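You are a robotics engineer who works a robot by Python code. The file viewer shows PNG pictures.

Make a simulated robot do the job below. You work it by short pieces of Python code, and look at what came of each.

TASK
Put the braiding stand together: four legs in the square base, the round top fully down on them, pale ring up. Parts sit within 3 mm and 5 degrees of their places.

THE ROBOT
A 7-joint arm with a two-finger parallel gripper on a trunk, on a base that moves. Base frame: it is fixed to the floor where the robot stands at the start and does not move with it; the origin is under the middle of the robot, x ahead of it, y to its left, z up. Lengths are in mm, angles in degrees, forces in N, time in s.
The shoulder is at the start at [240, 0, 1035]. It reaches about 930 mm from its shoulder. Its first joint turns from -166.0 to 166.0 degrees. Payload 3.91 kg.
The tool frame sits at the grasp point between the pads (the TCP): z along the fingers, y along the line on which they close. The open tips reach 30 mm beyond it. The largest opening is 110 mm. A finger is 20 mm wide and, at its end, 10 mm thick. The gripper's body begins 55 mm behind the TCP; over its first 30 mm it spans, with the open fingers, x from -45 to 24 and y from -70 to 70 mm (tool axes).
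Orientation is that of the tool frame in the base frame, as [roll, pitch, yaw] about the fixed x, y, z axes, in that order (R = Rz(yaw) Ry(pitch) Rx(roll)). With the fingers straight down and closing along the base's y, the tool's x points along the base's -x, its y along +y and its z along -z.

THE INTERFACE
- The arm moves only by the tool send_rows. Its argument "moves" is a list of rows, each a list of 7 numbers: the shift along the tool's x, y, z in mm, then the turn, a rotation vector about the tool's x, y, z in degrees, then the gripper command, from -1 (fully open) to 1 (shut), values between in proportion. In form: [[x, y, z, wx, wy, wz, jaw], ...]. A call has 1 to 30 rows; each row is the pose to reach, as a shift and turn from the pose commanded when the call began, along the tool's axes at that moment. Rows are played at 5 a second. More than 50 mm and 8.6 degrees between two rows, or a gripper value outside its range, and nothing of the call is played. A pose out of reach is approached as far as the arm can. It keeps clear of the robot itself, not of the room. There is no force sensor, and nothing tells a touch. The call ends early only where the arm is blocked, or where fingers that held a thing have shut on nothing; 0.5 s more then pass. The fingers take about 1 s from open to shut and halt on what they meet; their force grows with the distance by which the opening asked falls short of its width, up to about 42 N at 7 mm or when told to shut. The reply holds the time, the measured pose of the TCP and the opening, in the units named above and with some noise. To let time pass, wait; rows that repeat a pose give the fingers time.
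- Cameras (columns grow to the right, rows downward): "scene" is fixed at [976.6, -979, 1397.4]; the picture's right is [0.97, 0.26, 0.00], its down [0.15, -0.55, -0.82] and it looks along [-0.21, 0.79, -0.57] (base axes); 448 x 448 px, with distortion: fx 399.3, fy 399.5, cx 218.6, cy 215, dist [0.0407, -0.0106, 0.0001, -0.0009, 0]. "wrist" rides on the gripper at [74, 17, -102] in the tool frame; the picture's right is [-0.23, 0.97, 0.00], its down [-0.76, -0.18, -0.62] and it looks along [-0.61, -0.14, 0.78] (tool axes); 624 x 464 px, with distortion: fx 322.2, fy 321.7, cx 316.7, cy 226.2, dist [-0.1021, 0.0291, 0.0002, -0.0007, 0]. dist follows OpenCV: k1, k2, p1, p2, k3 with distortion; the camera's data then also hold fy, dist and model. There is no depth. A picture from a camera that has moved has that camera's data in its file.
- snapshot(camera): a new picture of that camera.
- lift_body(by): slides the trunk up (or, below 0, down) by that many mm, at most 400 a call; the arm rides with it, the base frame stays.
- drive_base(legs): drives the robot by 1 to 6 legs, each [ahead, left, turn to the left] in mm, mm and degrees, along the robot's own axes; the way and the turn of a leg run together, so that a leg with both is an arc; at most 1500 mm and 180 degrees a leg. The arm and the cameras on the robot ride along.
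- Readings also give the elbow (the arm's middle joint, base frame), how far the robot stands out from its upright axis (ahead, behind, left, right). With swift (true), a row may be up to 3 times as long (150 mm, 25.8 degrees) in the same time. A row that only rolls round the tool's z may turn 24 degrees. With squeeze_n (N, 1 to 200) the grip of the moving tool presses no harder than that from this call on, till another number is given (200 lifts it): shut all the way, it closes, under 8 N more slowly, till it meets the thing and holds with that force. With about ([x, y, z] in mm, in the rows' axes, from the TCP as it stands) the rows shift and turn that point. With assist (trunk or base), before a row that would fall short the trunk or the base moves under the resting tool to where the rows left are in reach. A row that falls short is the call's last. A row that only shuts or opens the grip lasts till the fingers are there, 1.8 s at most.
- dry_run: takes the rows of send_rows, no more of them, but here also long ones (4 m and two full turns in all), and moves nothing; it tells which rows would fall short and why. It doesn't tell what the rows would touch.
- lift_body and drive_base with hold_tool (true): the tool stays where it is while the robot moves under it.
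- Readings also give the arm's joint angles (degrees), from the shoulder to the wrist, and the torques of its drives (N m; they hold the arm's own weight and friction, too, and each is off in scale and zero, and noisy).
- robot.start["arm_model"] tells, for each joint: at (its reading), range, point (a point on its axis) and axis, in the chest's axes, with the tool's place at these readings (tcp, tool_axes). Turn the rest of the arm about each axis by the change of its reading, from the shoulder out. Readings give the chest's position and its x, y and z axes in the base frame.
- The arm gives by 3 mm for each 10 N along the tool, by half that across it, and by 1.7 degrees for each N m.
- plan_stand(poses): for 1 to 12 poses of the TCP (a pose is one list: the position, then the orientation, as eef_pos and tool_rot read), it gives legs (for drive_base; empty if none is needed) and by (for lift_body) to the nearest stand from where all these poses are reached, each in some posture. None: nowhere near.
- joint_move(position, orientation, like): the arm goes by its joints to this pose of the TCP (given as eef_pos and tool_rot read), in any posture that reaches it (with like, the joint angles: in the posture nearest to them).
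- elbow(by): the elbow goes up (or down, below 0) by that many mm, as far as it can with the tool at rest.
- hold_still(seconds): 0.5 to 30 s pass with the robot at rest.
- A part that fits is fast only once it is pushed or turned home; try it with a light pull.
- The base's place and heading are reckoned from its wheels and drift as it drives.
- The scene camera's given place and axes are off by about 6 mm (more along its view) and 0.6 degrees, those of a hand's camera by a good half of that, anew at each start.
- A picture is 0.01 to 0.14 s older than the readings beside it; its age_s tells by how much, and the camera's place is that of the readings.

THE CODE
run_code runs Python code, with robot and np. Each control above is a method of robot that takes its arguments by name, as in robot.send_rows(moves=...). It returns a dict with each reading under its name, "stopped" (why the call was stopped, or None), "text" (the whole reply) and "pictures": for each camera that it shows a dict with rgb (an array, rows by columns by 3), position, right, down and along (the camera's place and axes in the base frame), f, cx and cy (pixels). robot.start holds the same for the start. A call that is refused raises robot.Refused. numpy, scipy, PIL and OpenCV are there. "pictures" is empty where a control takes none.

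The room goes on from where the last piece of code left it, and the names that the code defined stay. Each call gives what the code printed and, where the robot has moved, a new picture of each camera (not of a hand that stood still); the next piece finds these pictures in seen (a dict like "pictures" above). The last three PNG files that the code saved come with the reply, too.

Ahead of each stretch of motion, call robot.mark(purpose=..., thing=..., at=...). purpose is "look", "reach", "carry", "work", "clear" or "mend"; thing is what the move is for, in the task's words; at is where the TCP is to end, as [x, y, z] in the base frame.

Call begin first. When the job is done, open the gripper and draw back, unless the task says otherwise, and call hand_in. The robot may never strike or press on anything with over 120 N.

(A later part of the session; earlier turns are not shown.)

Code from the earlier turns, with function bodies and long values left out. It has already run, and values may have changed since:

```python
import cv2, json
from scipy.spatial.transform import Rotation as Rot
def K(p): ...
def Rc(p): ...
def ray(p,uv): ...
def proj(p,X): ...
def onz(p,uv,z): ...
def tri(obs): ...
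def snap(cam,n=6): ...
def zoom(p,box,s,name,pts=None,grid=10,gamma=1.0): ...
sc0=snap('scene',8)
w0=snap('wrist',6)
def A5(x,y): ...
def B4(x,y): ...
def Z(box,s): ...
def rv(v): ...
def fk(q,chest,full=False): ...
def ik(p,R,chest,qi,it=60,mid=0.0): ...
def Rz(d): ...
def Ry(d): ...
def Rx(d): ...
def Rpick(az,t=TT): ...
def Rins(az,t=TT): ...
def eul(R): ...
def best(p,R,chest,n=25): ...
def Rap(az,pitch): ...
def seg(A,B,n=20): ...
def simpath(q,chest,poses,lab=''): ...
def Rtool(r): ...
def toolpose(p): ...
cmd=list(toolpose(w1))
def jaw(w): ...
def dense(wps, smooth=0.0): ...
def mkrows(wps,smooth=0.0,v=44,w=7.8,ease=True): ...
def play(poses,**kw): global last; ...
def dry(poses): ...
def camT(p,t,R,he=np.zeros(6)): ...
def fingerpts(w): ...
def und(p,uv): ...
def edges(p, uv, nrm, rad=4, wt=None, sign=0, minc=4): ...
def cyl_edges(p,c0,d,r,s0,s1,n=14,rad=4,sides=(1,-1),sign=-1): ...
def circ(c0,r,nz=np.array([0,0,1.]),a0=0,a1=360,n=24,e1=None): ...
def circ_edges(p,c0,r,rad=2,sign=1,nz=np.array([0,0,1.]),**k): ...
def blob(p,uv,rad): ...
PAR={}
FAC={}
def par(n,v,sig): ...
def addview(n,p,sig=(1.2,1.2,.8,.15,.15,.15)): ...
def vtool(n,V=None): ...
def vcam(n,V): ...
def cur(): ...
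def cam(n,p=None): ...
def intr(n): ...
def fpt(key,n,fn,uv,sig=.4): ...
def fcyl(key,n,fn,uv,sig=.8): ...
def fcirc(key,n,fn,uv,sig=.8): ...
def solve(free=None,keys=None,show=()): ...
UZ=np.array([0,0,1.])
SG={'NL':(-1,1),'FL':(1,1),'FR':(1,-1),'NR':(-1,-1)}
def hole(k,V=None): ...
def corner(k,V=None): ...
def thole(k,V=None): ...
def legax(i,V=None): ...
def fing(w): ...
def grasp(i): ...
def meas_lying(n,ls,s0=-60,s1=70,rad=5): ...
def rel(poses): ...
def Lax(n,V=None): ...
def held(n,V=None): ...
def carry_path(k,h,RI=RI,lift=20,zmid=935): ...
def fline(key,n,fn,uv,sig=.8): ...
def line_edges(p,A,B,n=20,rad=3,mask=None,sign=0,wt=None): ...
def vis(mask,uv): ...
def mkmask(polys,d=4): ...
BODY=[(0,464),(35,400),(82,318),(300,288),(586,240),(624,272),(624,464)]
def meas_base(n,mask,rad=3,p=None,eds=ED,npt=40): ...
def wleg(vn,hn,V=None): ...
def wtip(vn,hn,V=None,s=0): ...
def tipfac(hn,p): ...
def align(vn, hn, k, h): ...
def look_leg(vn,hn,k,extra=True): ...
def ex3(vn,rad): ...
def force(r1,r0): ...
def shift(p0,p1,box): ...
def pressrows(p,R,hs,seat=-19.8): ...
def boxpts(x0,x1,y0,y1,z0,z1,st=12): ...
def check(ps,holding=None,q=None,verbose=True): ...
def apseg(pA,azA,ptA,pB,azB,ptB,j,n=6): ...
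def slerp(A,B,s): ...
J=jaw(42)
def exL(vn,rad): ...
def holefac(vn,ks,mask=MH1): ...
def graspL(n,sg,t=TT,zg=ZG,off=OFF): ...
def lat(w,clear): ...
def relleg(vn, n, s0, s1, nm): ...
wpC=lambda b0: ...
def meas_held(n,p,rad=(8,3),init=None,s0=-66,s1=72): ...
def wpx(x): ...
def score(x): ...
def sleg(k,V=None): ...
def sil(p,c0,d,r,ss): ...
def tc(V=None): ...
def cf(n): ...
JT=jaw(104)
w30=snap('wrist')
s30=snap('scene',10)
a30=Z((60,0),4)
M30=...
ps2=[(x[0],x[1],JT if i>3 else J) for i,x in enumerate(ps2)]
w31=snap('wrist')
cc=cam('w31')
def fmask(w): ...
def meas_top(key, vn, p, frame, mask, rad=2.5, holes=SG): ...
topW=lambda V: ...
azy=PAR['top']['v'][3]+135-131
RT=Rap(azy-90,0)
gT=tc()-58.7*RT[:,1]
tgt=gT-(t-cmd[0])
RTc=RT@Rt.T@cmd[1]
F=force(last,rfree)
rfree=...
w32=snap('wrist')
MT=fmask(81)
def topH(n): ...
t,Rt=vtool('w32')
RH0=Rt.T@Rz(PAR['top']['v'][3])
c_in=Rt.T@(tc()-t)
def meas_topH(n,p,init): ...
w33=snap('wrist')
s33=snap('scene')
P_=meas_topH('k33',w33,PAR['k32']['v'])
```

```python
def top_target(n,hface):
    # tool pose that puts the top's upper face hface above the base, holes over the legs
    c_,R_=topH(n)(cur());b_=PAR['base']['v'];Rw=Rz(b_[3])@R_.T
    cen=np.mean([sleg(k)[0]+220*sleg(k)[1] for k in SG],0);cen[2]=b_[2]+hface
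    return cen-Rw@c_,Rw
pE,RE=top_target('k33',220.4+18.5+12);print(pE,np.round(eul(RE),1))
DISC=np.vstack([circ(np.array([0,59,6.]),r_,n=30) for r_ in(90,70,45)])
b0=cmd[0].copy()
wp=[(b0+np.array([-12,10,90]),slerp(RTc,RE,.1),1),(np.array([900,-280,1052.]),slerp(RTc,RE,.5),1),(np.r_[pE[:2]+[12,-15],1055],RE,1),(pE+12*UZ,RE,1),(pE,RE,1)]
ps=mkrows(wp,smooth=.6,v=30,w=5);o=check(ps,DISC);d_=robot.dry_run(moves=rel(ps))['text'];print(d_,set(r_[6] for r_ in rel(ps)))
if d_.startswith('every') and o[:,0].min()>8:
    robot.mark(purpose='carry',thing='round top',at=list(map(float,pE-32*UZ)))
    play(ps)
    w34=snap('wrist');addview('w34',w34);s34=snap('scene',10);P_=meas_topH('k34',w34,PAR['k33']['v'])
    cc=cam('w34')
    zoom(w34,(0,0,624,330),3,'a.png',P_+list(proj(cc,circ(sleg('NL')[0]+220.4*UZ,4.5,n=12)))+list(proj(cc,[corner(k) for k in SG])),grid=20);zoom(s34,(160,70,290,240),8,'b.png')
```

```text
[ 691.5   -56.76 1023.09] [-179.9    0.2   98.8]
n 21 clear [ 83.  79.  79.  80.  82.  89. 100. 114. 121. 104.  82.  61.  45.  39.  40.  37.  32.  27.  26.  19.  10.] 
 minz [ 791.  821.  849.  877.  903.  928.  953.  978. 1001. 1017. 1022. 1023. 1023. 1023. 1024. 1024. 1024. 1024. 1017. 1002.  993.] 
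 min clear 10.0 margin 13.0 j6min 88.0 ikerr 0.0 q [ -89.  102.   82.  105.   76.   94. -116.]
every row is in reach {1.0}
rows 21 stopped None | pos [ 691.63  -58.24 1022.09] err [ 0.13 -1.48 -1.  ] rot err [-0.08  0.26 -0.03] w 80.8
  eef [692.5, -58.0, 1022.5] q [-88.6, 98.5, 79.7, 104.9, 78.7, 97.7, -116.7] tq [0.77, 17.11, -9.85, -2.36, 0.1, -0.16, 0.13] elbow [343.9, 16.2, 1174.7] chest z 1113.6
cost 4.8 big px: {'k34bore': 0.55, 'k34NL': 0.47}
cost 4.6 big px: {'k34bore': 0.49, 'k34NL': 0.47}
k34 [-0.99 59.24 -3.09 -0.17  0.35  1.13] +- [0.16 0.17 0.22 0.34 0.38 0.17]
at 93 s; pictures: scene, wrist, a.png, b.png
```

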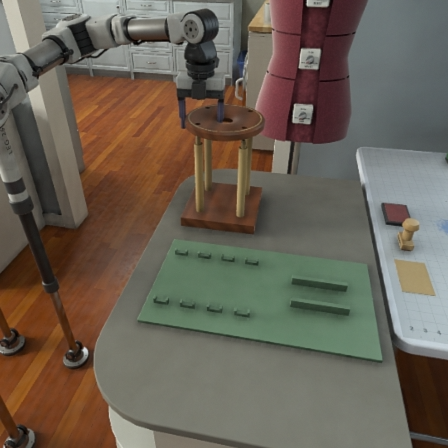

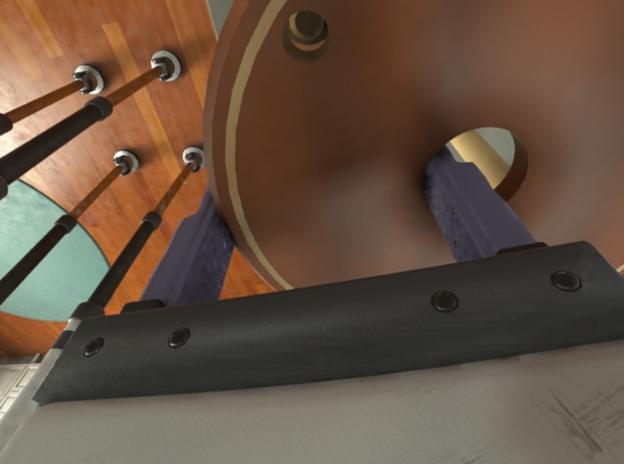

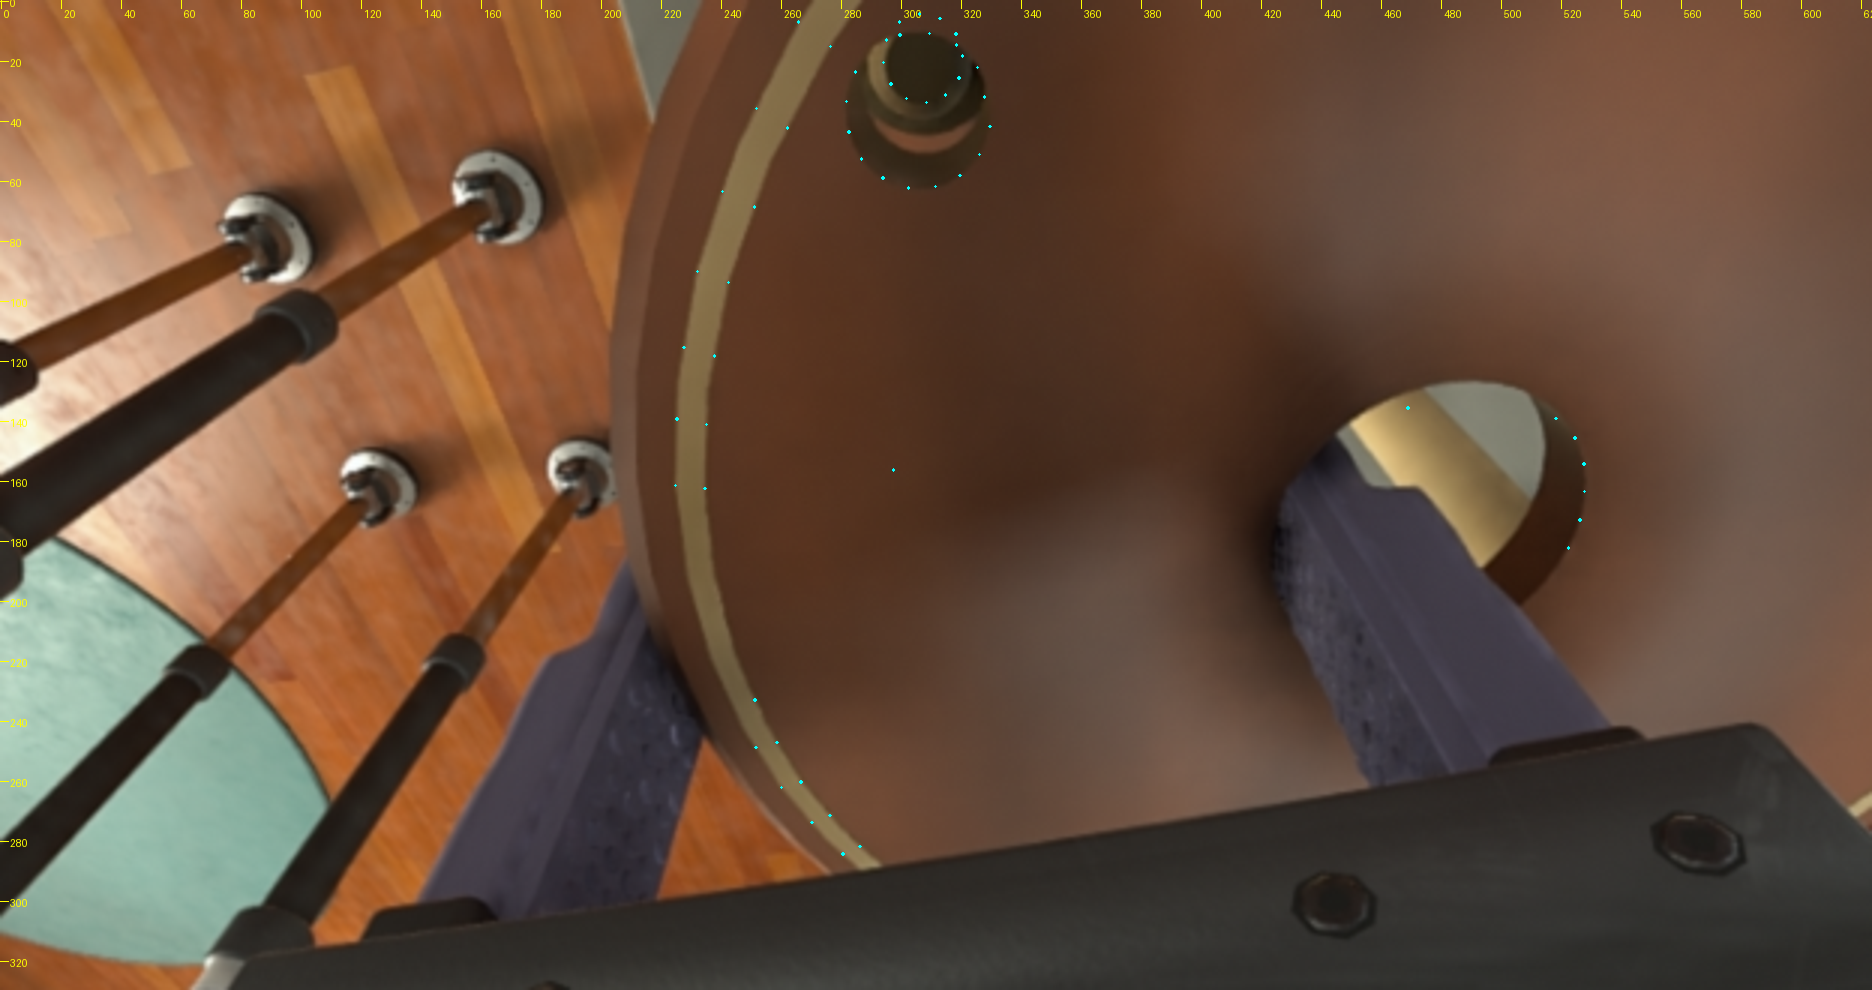

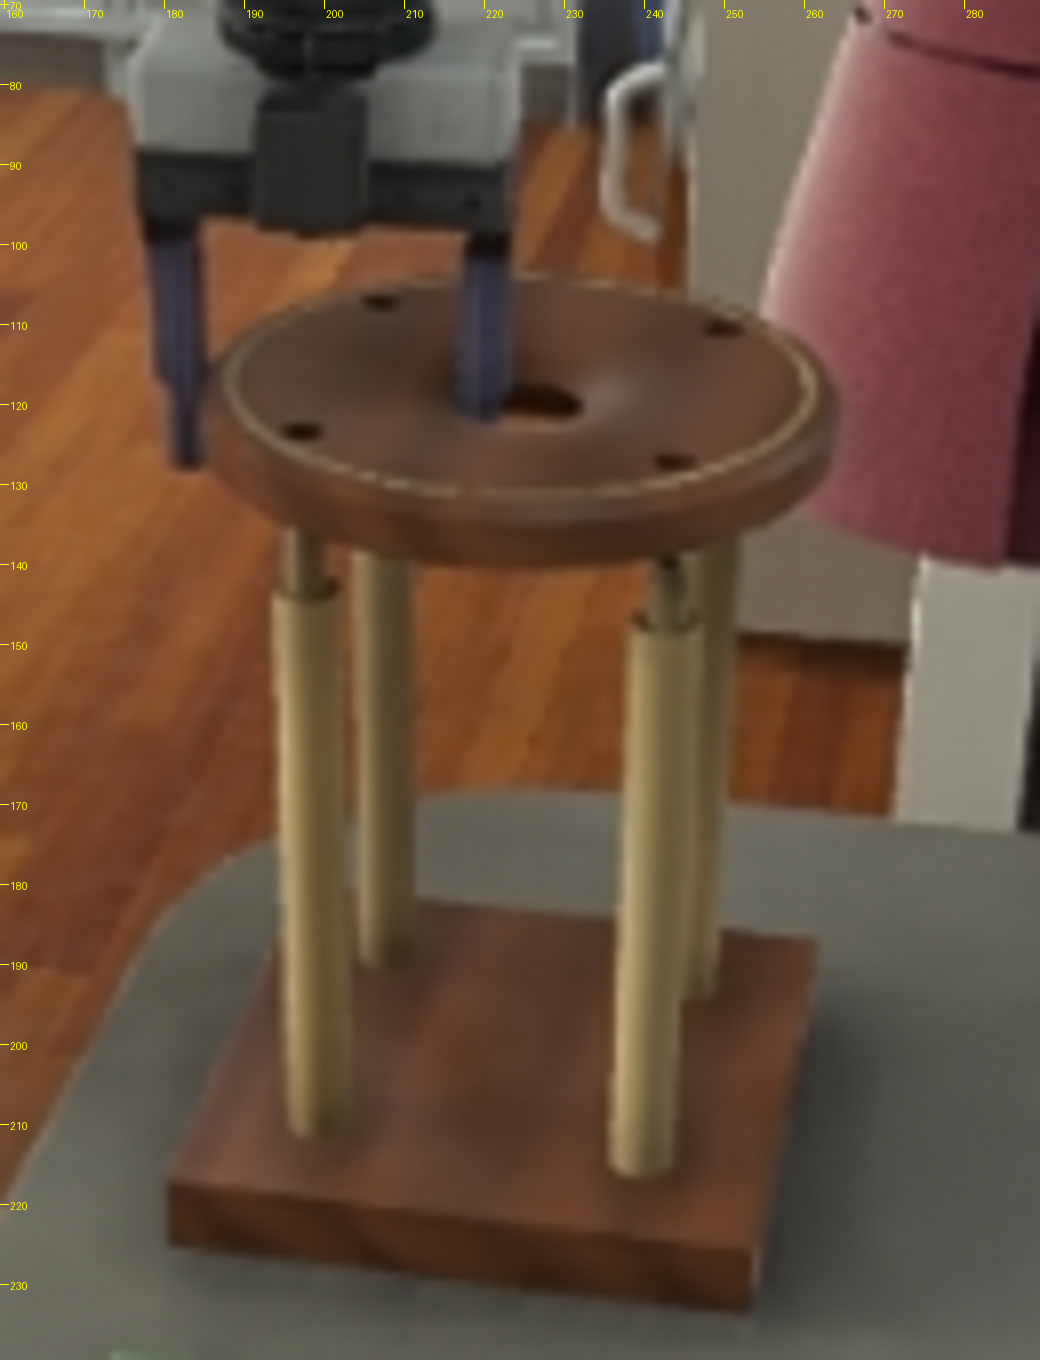

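```python
for k in list(FAC):
    if k.startswith('k34'):FAC.pop(k)
def topWH(vn,n,V=None):
    V=V or cur();t,R=vtool(vn,V);c_,R_=topH(n)(V);return t+R@c_,R@R_
def thW(vn,n,k,V=None,dz=0):
    V=V or cur();c_,R_=topWH(vn,n,V);return c_+R_@np.array([*(np.array(SG[k])*V['base'][4]/2),dz])
def tipS(k,V=None): V=V or cur();return sleg(k,V)[0]+V['Stop']*sleg(k,V)[1]
par('flat',[4.6],.5)
def look_top(vn,w,s):
    for rad in(3,2):
        cc=cam(vn)
        e=circ_edges(cc,tipS('NL'),PAR['flat']['v'][0],rad,1,n=30);e=e[e[:,1]>14];P_=list(e);fcirc(vn+'peg',vn,lambda V:(tipS('NL',V),UZ,V['flat'][0]),e,.7)
        e=cyl_edges(cc,*sleg('FR'),60,195,n=70,rad=rad,sign=0)
        mk=np.ones((464,624),np.uint8);cv2.fillPoly(mk,[np.array([(449,145),(472,132),(505,133),(511,145),(508,165),(493,185),(476,159),(456,158)])],0)
        e=e[vis(mk,e)];P_+=list(e);fcyl(vn+'FRleg',vn,lambda V:sleg('FR',V),e,.8)
        cs=cam('sc',s);PS=[]
        for k in SG:
            u=blob(s,proj(cs,thW(vn,'k33',k))[0],3);PS.append(u);fpt(vn+'sh'+k,'sc',lambda V,k=k:thW(vn,'k33',k,V),u,.3)
        solve(['v'+vn,'flat'],[k for k in FAC if k.startswith(vn)],show=['v'+vn,'flat'])
    for k in SG: print(k,thW(vn,'k33',k,dz=-18.5)-tipS(k))
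    c_,R_=topWH(vn,'k33');print('tilt',np.degrees(R_[:2,2]),'yaw',np.degrees(np.arctan2(R_[1,0],R_[0,0]))-PAR['base']['v'][3])
    zoom(w,(270,0,540,200),6,'a.png',P_,grid=20,gamma=.7);zoom(s,(180,95,270,160),14,'b.png',PS)
look_top('w34',w34,s34)
ct=cam('tool',w33);c_,R_=topH('k33')(cur())
par('thb',[6.33,-18.5],np.array([.5,4]));hp=c_+R_@np.array([*SG['NL'],0])*PAR['base']['v'][4]/2
e=circ_edges(ct,hp-18.5*R_[:,2],6.33,3,0,R_[:,2],n=30);e=e[e[:,1]>28];fcirc('thb','tool',lambda V:(hp+V['thb'][1]*R_[:,2],R_[:,2],V['thb'][0]),e);solve(['thb'],['thb'],show=['thb']);FAC.pop('thb')
```

```text
cost 11.3 big px: {'w34peg': 0.84}
  vw34 [ 0.04  0.66  0.8  -0.01 -0.08  0.16] +- [0.13 0.14 0.4  0.13 0.12 0.08]
  flat [4.46] +- [0.07]
cost 9.6 big px: {'w34peg': 0.64}
  vw34 [-0.02  0.72  0.79 -0.02 -0.07  0.16] +- [0.13 0.13 0.4  0.13 0.12 0.08]
  flat [4.51] +- [0.07]
NL [-0.03 -1.23 11.7 ]
FL [-0.15 -0.17 11.32]
FR [ 0.3  -0.41 11.49]
NR [ 0.06 -0.8  11.87]
tilt [0.19 0.1 ] yaw 0.13316632901217407
cost 2.2 big px: {'thb': 0.52}
  thb [  6.56 -20.79] +- [0.25 1.79]
at 93 s; pictures: a.png, b.png
```

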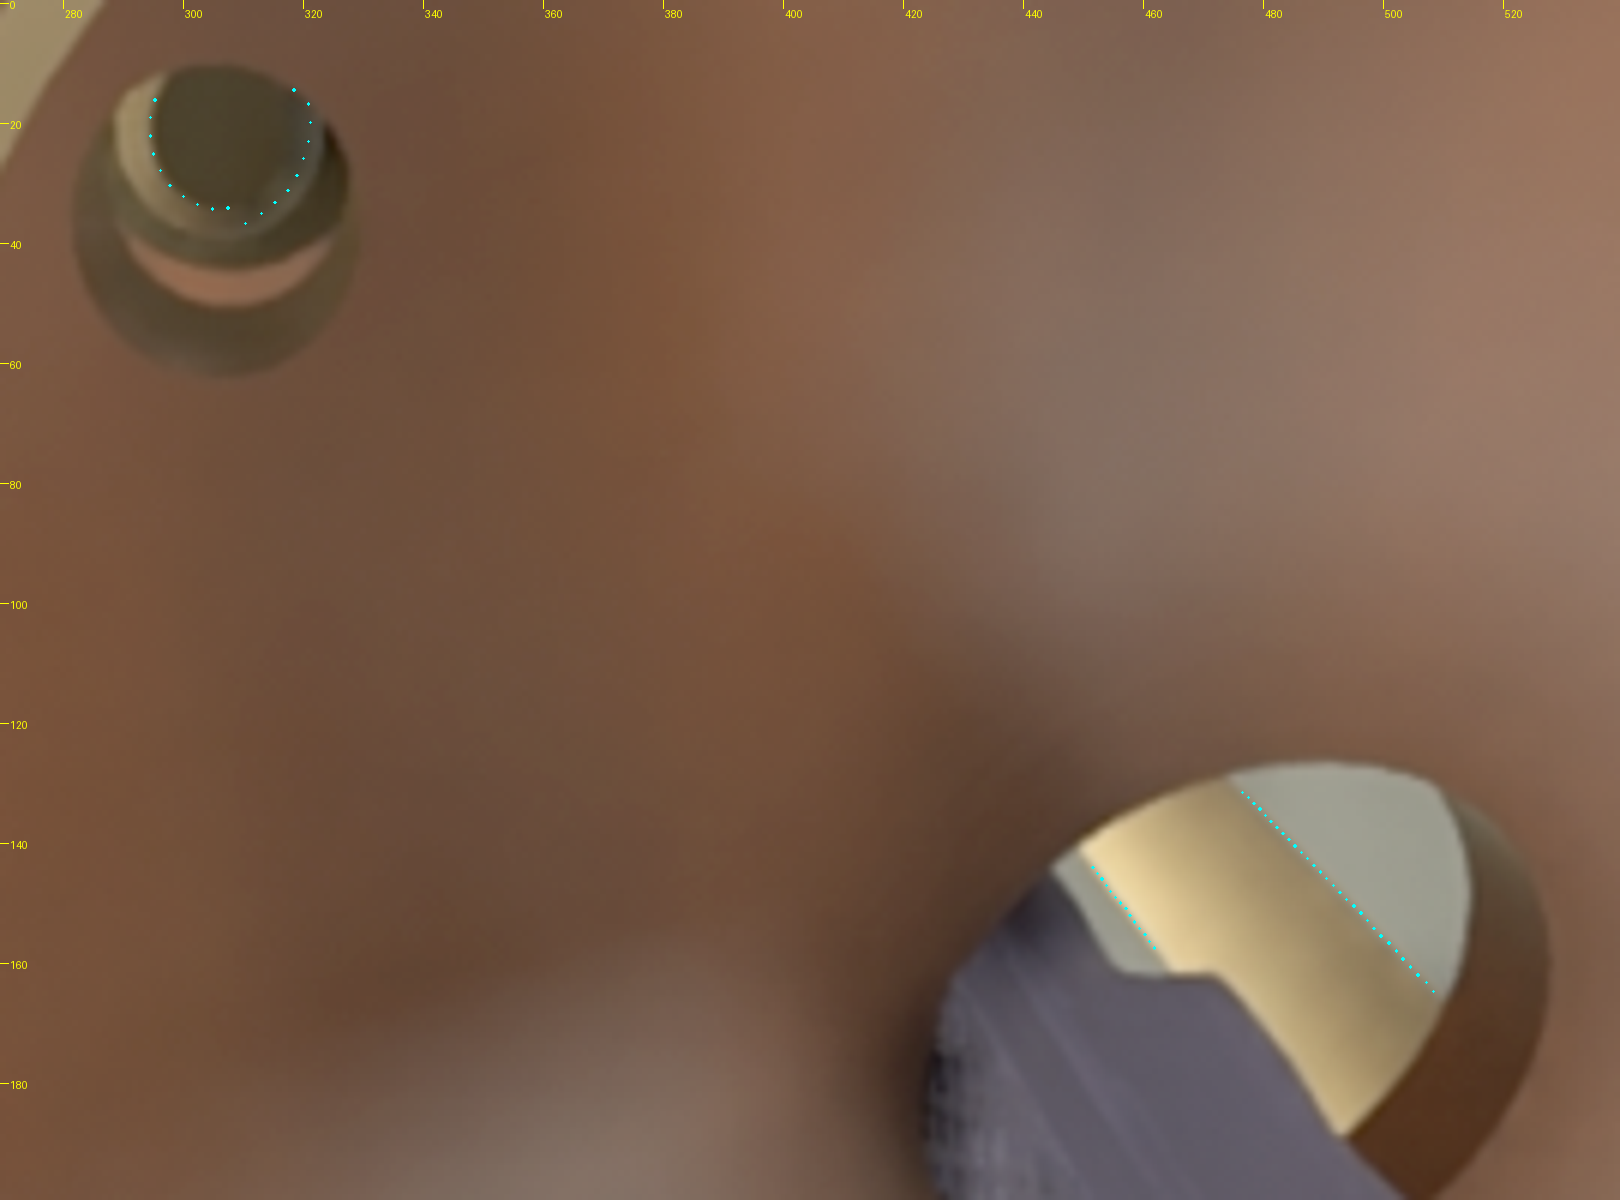

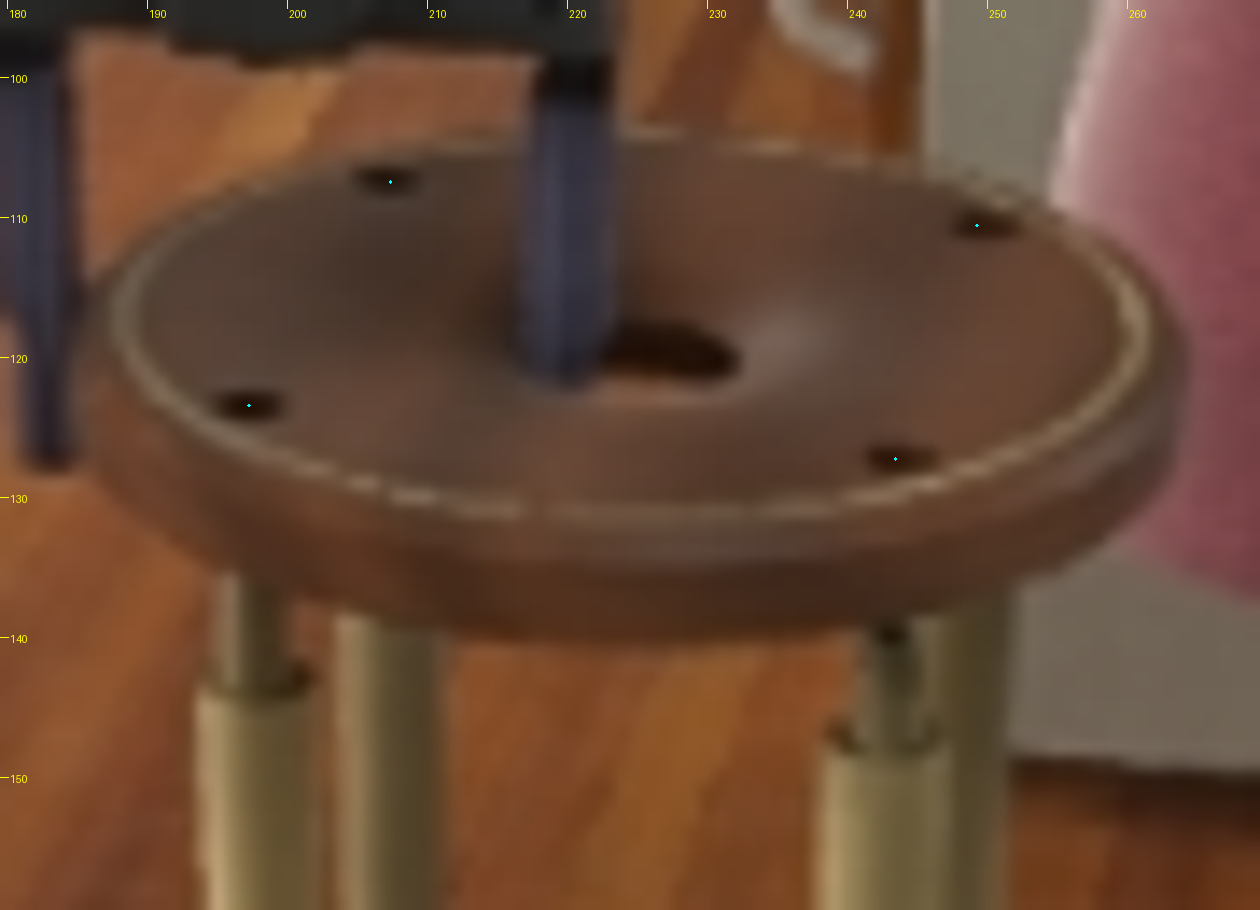

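```python
t,Rt=vtool('w34');pT,RW=top_target('k33',220.4+18.5)
dR=RW@Rt.T;p=cmd[0]+pT-t+np.array([0,.15,0]);R=dR@cmd[1];print(p-cmd[0],np.degrees(Rot.from_matrix(dR).as_rotvec()))
rfree=last
robot.mark(purpose='work',thing='round top onto the four legs',at=list(map(float,p-20*UZ)))
play([(p+h*UZ,R,1) for h in(7,3,.5,-1.5,-3.5,-6)]);F=force(last,rfree);print('F',F)
if F[2]<5 and last['eef_pos'][2]-cmd[0][2]<2:
    play([(p+h*UZ,R,1) for h in(-11,-16,-20,-22)]);F=force(last,rfree);print('F',F)
w35=snap('wrist');addview('w35',w35);s35=snap('scene',10)
P_=meas_topH('k35',w35,PAR['k33']['v'])
for k in SG: print(k,thW('w35','k33',k,dz=-18.5)-tipS(k))
zoom(w35,(200,0,540,220),5,'a.png',grid=20,gamma=.7);zoom(s35,(170,95,280,240),9,'b.png')
```

```text
[ -0.11   0.91 -11.79] [ 0.1  -0.19 -0.13]
rows 6 stopped None | pos [ 691.01  -57.34 1003.72] err [-0.38 -1.49 -1.59] rot err [-0.28  0.34  0.25] w 80.8
  eef [691.3, -56.8, 1004.1] q [-89.0, 97.3, 81.4, 105.7, 80.3, 96.3, -116.7] tq [0.61, 16.18, -9.61, -2.73, 0.1, -0.31, 0.21] elbow [339.0, 21.7, 1163.5] chest z 1113.6
F [-0.66 -0.05  1.42]
rows 4 stopped None | pos [691.55 -55.61 993.66] err [0.16 0.24 4.36] rot err [0.13 0.29 0.29] w 80.8
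  eef [691.1, -56.3, 992.4] q [-89.1, 96.5, 82.7, 106.4, 81.6, 95.2, -117.0] tq [0.76, 14.5, -6.93, -1.71, -0.33, -0.25, 0.16] elbow [341.9, 20.8, 1159.7] chest z 1113.6
F [0.34 1.6  7.76]
cost 6.1 big px: {'k35bore': 0.81}
cost 3.7 big px: {}
k35 [-0.9  59.25 -3.03 -0.15 -0.03  1.04] +- [0.15 0.16 0.21 0.32 0.38 0.16]
NL [ -0.1    0.77 -17.17]
FL [ -0.23   1.89 -17.34]
FR [  0.27   1.65 -17.81]
NR [  0.04   1.21 -17.63]
at 96 s; pictures: scene, wrist, a.png, b.png
```

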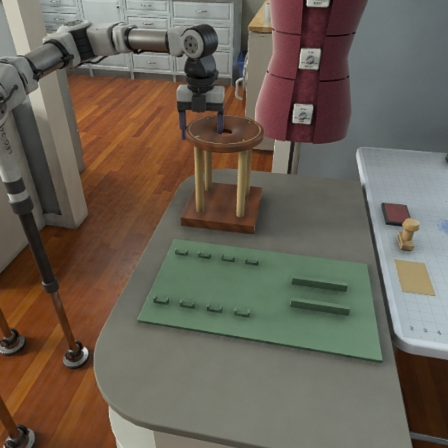

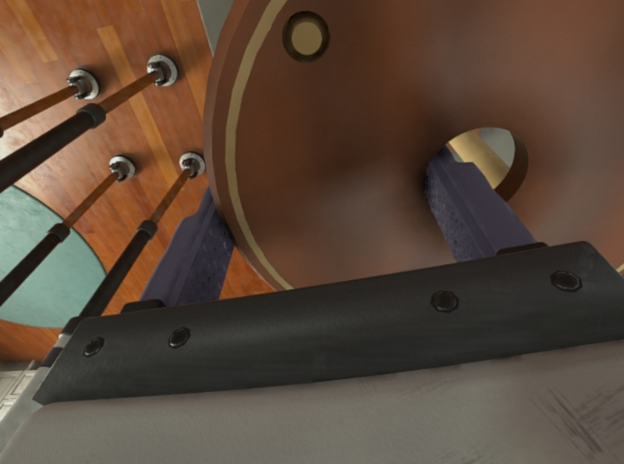

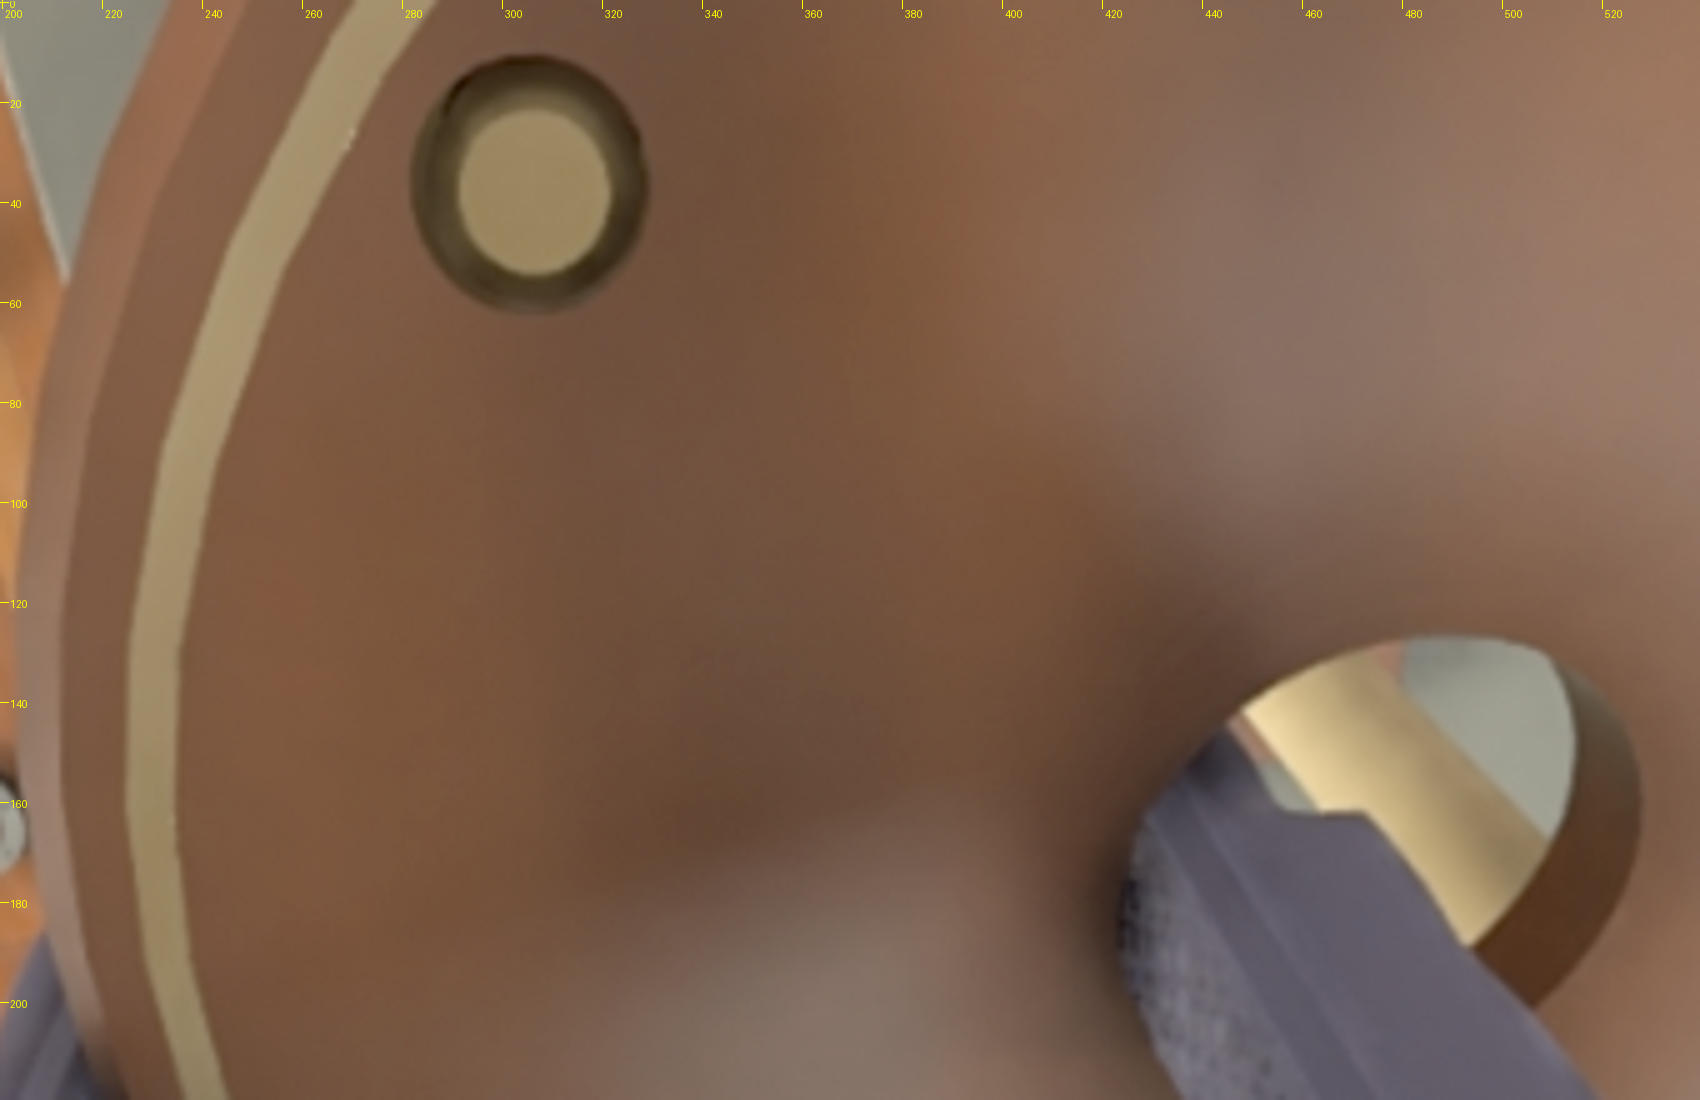

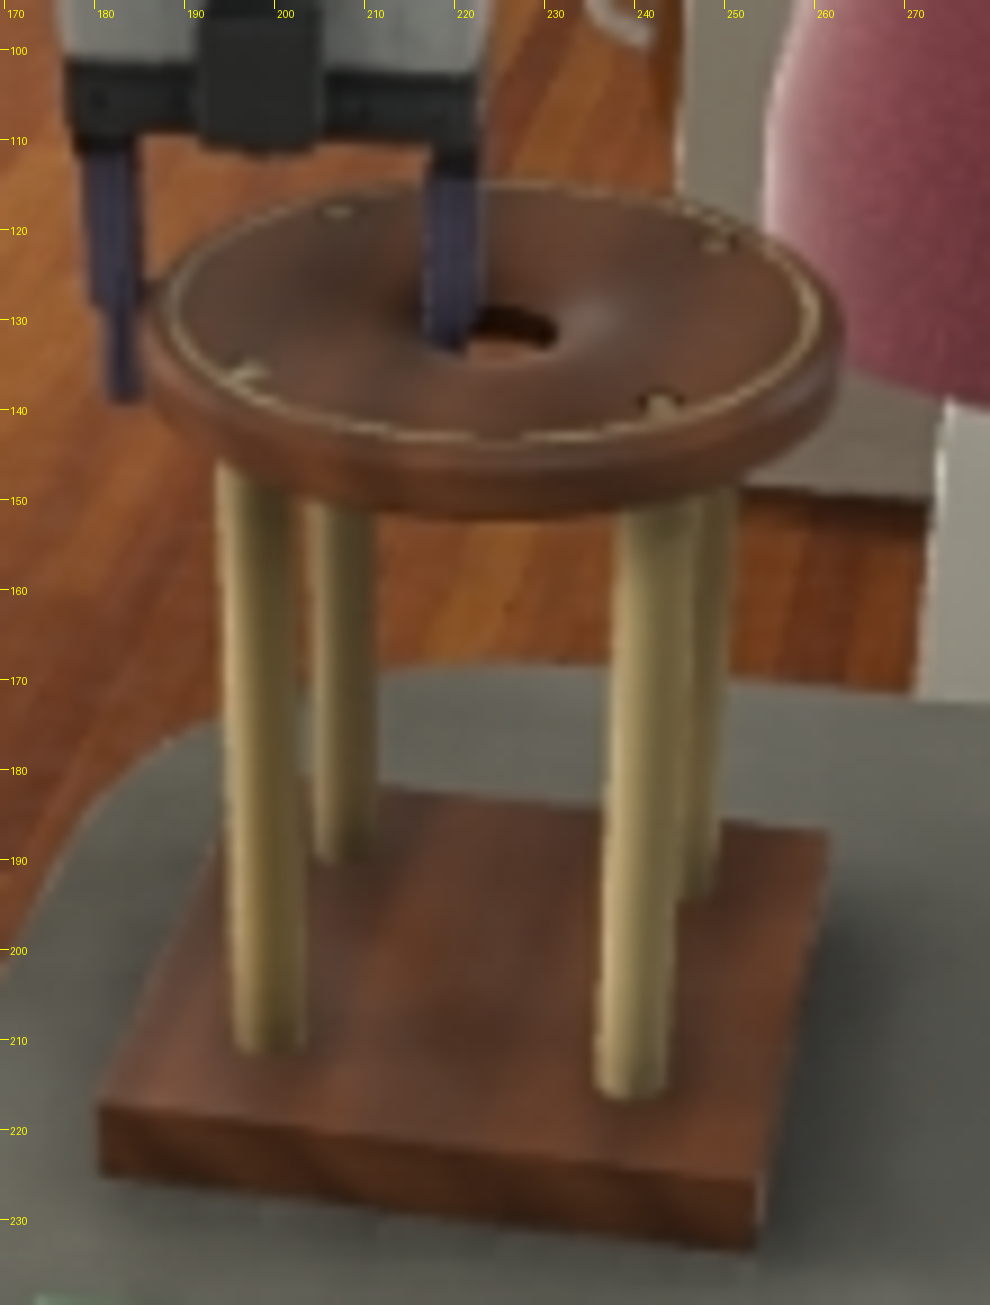

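```python
play([(p+h*UZ,R,1) for h in(-24,-26,-27)]);print('F',force(last,rfree))
s36=snap('scene',10);w36=snap('wrist')
print('top shift px',shift(s35,s36,(186,112,215,150)),shift(s35,s36,(226,118,258,150)),'base',shift(s30,s36,(178,200,225,230)))
ct=cam('tool',w36);c_,R_=topH('k35')(cur());hp=c_+R_@np.array([*SG['NL'],0])*PAR['base']['v'][4]/2
for w_ in(w35,w36):
    e=circ_edges(cam('tool',w_),hp,4.1,4,-1,R_[:,2],n=30);print(cv2.fitEllipse(e.astype(np.float32)))
zoom(s36,(280,268,360,322),14,'a.png')
zoom(s36,(180,105,270,160),14,'b.png',proj(cam('sc'),[tipS(k) for k in SG]))
```

```text
rows 3 stopped None | pos [691.36 -55.59 993.63] err [-0.03  0.26  9.33] rot err [0.15 0.18 0.3 ] w 80.8
  eef [690.9, -56.3, 992.4] q [-89.1, 96.5, 82.7, 106.3, 81.7, 95.2, -117.0] tq [1.03, 10.34, -2.83, -0.66, -0.19, -0.4, 0.15] elbow [341.2, 22.1, 1158.4] chest z 1114.9
F [-0.52  1.66 19.84]
top shift px [-0.06  0.03] [-0.09 -0.06] base [-0.01  0.01]
((306.31060791015625, 37.87261199951172), (30.237960815429688, 32.9724006652832), 174.4347381591797)
((306.39239501953125, 37.83888244628906), (30.31511688232422, 32.956443786621094), 174.46859741210938)
at 97 s; pictures: scene, wrist, a.png, b.png
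```

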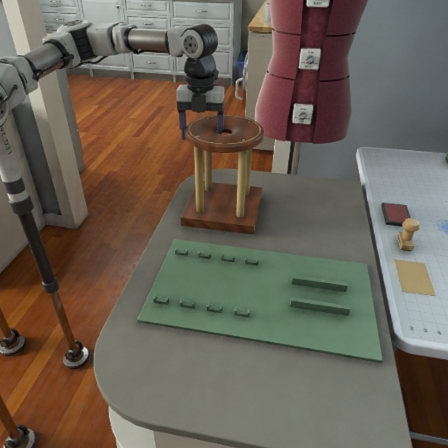

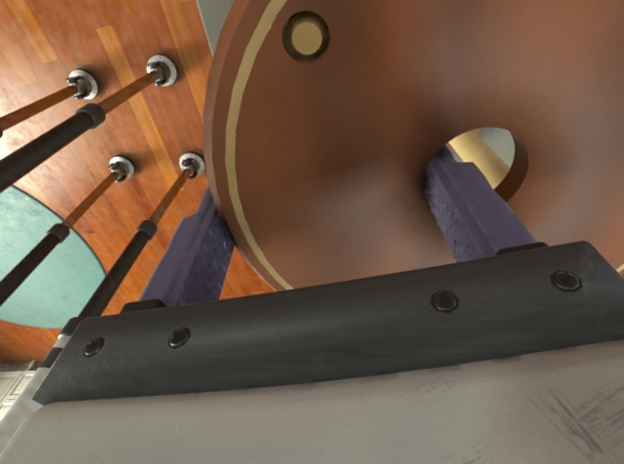

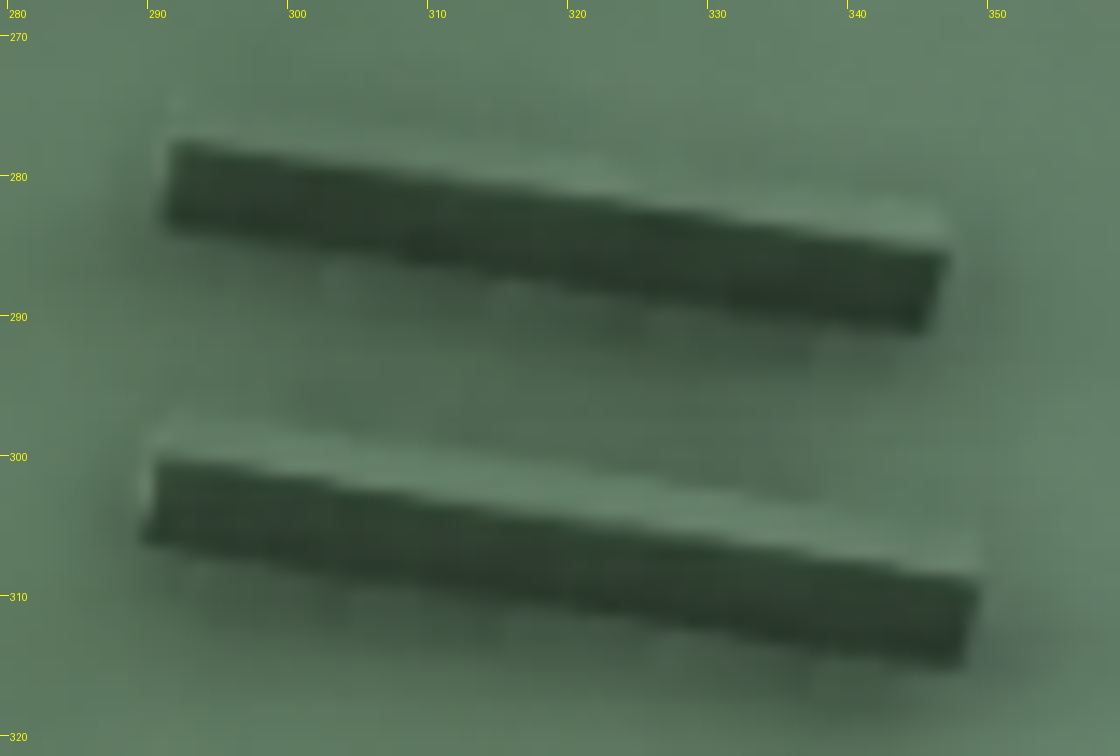

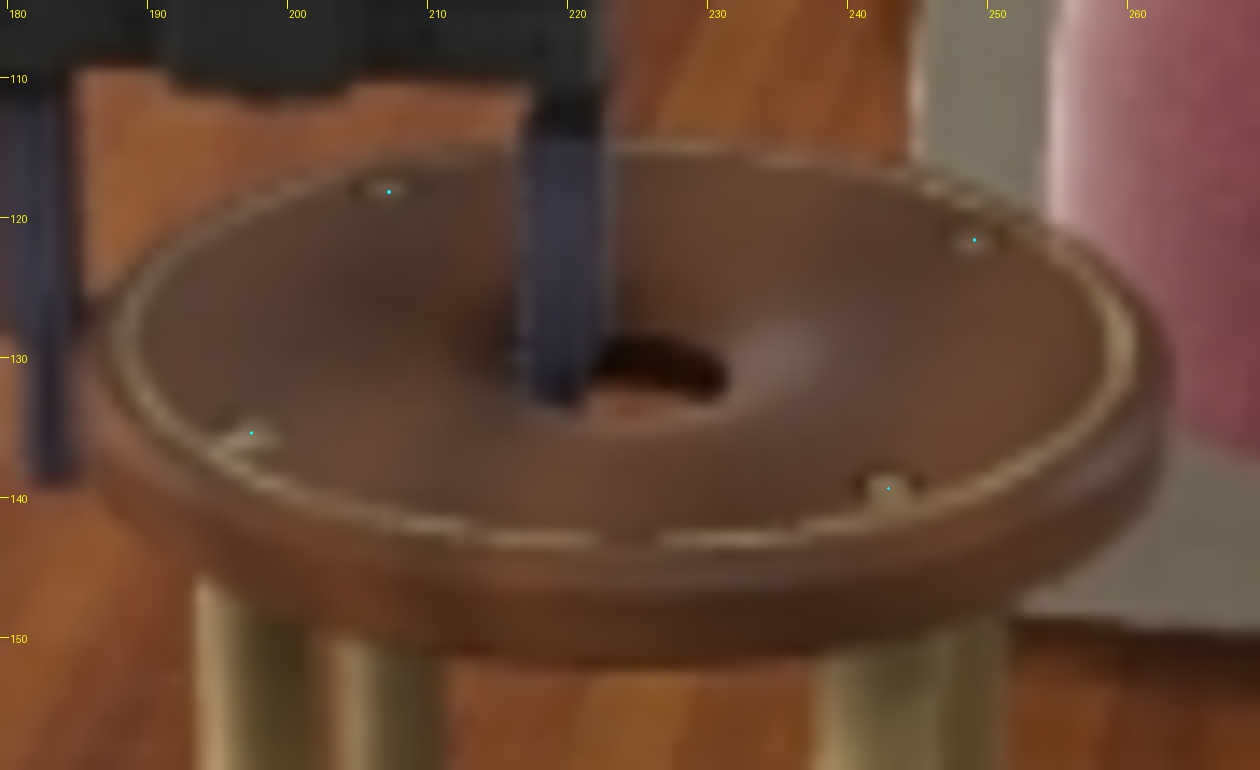

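```python
zr=Z((280,268),14);cs=cam('sc');B=onz(cs,zr(960,671),PAR['matz']['v'][0]);o_,d_=ray(cs,zr(981,580));A=o_+d_*(B[1]-o_[1])/d_[1]
print('rest height',A[2]-B[2],'-> top thickness',PAR['top']['v'][2]-A[2])
fin=p+np.array([-70,-10,110.])
robot.mark(purpose='clear',thing='round top',at=list(map(float,fin)))
play([(p-23*UZ,R,1),(p-19*UZ,R,1),(p-19*UZ,R,jaw(102))]);assert last['width']>98
ps=mkrows([(p+45*UZ,R,jaw(102)),(fin,R,jaw(102))],smooth=.5,v=32);ps=[(x[0],x[1],jaw(102) if i<3 else -1) for i,x in enumerate(ps)]
play(ps)
w37=snap('wrist');addview('w37',w37);s37=snap('scene',10)
par('topF',[750.3,-48.2,996,0,0,3.9],np.array([5,5,5,3,3,3]))
topF=lambda V:(V['topF'][:3],rv(np.radians(np.r_[V['topF'][3:5],0]))@Rz(V['topF'][5]))
for rad in(5,2.5):
    P_,keys=meas_top('w37','w37',w37,topF,fmask(110),rad,holes=[]);solve(['topF'],[k for k in keys if 'ring' in k])
print('top',PAR['topF']['v'],'+-',PAR['topF']['sd'],'base',PAR['base']['v'][:4])
print('top shift px',shift(s36,s37,(226,118,258,150)),'base',shift(sc0,s37,(178,212,235,236)),'other things',shift(sc0,s37,(375,195,440,300)),shift(sc0,s37,(280,20,350,140)),shift(sc0,s37,(130,312,200,335)))
zoom(s37,(165,85,285,240),9,'a.png');zoom(w37,(200,0,624,300),4,'b.png',P_,grid=20)
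```

```text
rest height 19.45794051029543 -> top thickness 20.926683828171235
rows 3 stopped None | pos [691.49 -56.48 992.68] err [ 0.11 -0.63  0.38] rot err [ 0.12  0.24 -0.27] w 101.7
  eef [691.5, -57.4, 993.0] q [-89.1, 96.6, 82.7, 106.5, 81.6, 95.2, -116.7] tq [-0.01, 14.68, -8.62, -1.45, 0.02, -0.09, 0.2] elbow [339.3, 22.3, 1160.1] chest z 1114.8
rows 7 stopped None | pos [ 622.51  -67.65 1121.99] err [ 1.12 -1.8   0.69] rot err [-0.37 -0.07 -0.22] w 109.8
  eef [621.3, -69.0, 1120.8] q [-99.2, 107.4, 69.0, 110.3, 65.6, 102.2, -115.6] tq [1.28, 13.56, -7.32, -3.56, -0.11, 0.05, 0.22] elbow [282.4, 6.4, 1232.7] chest z 1114.8
cost 0.9 big px: {}
cost 0.9 big px: {}
top [751.87 -48.68 995.23  -0.08  -0.12   3.9 ] +- [0.43 0.94 1.97 0.63 0.68 3.  ] base [750.3  -48.17 775.01   3.89]
top shift px [0.09 0.11] base [0.32 0.02] other things [-0.08  0.03] [-0.08 -0.04] [-0.69 -0.12]
at 100 s; pictures: scene, wrist, a.png, b.png
```

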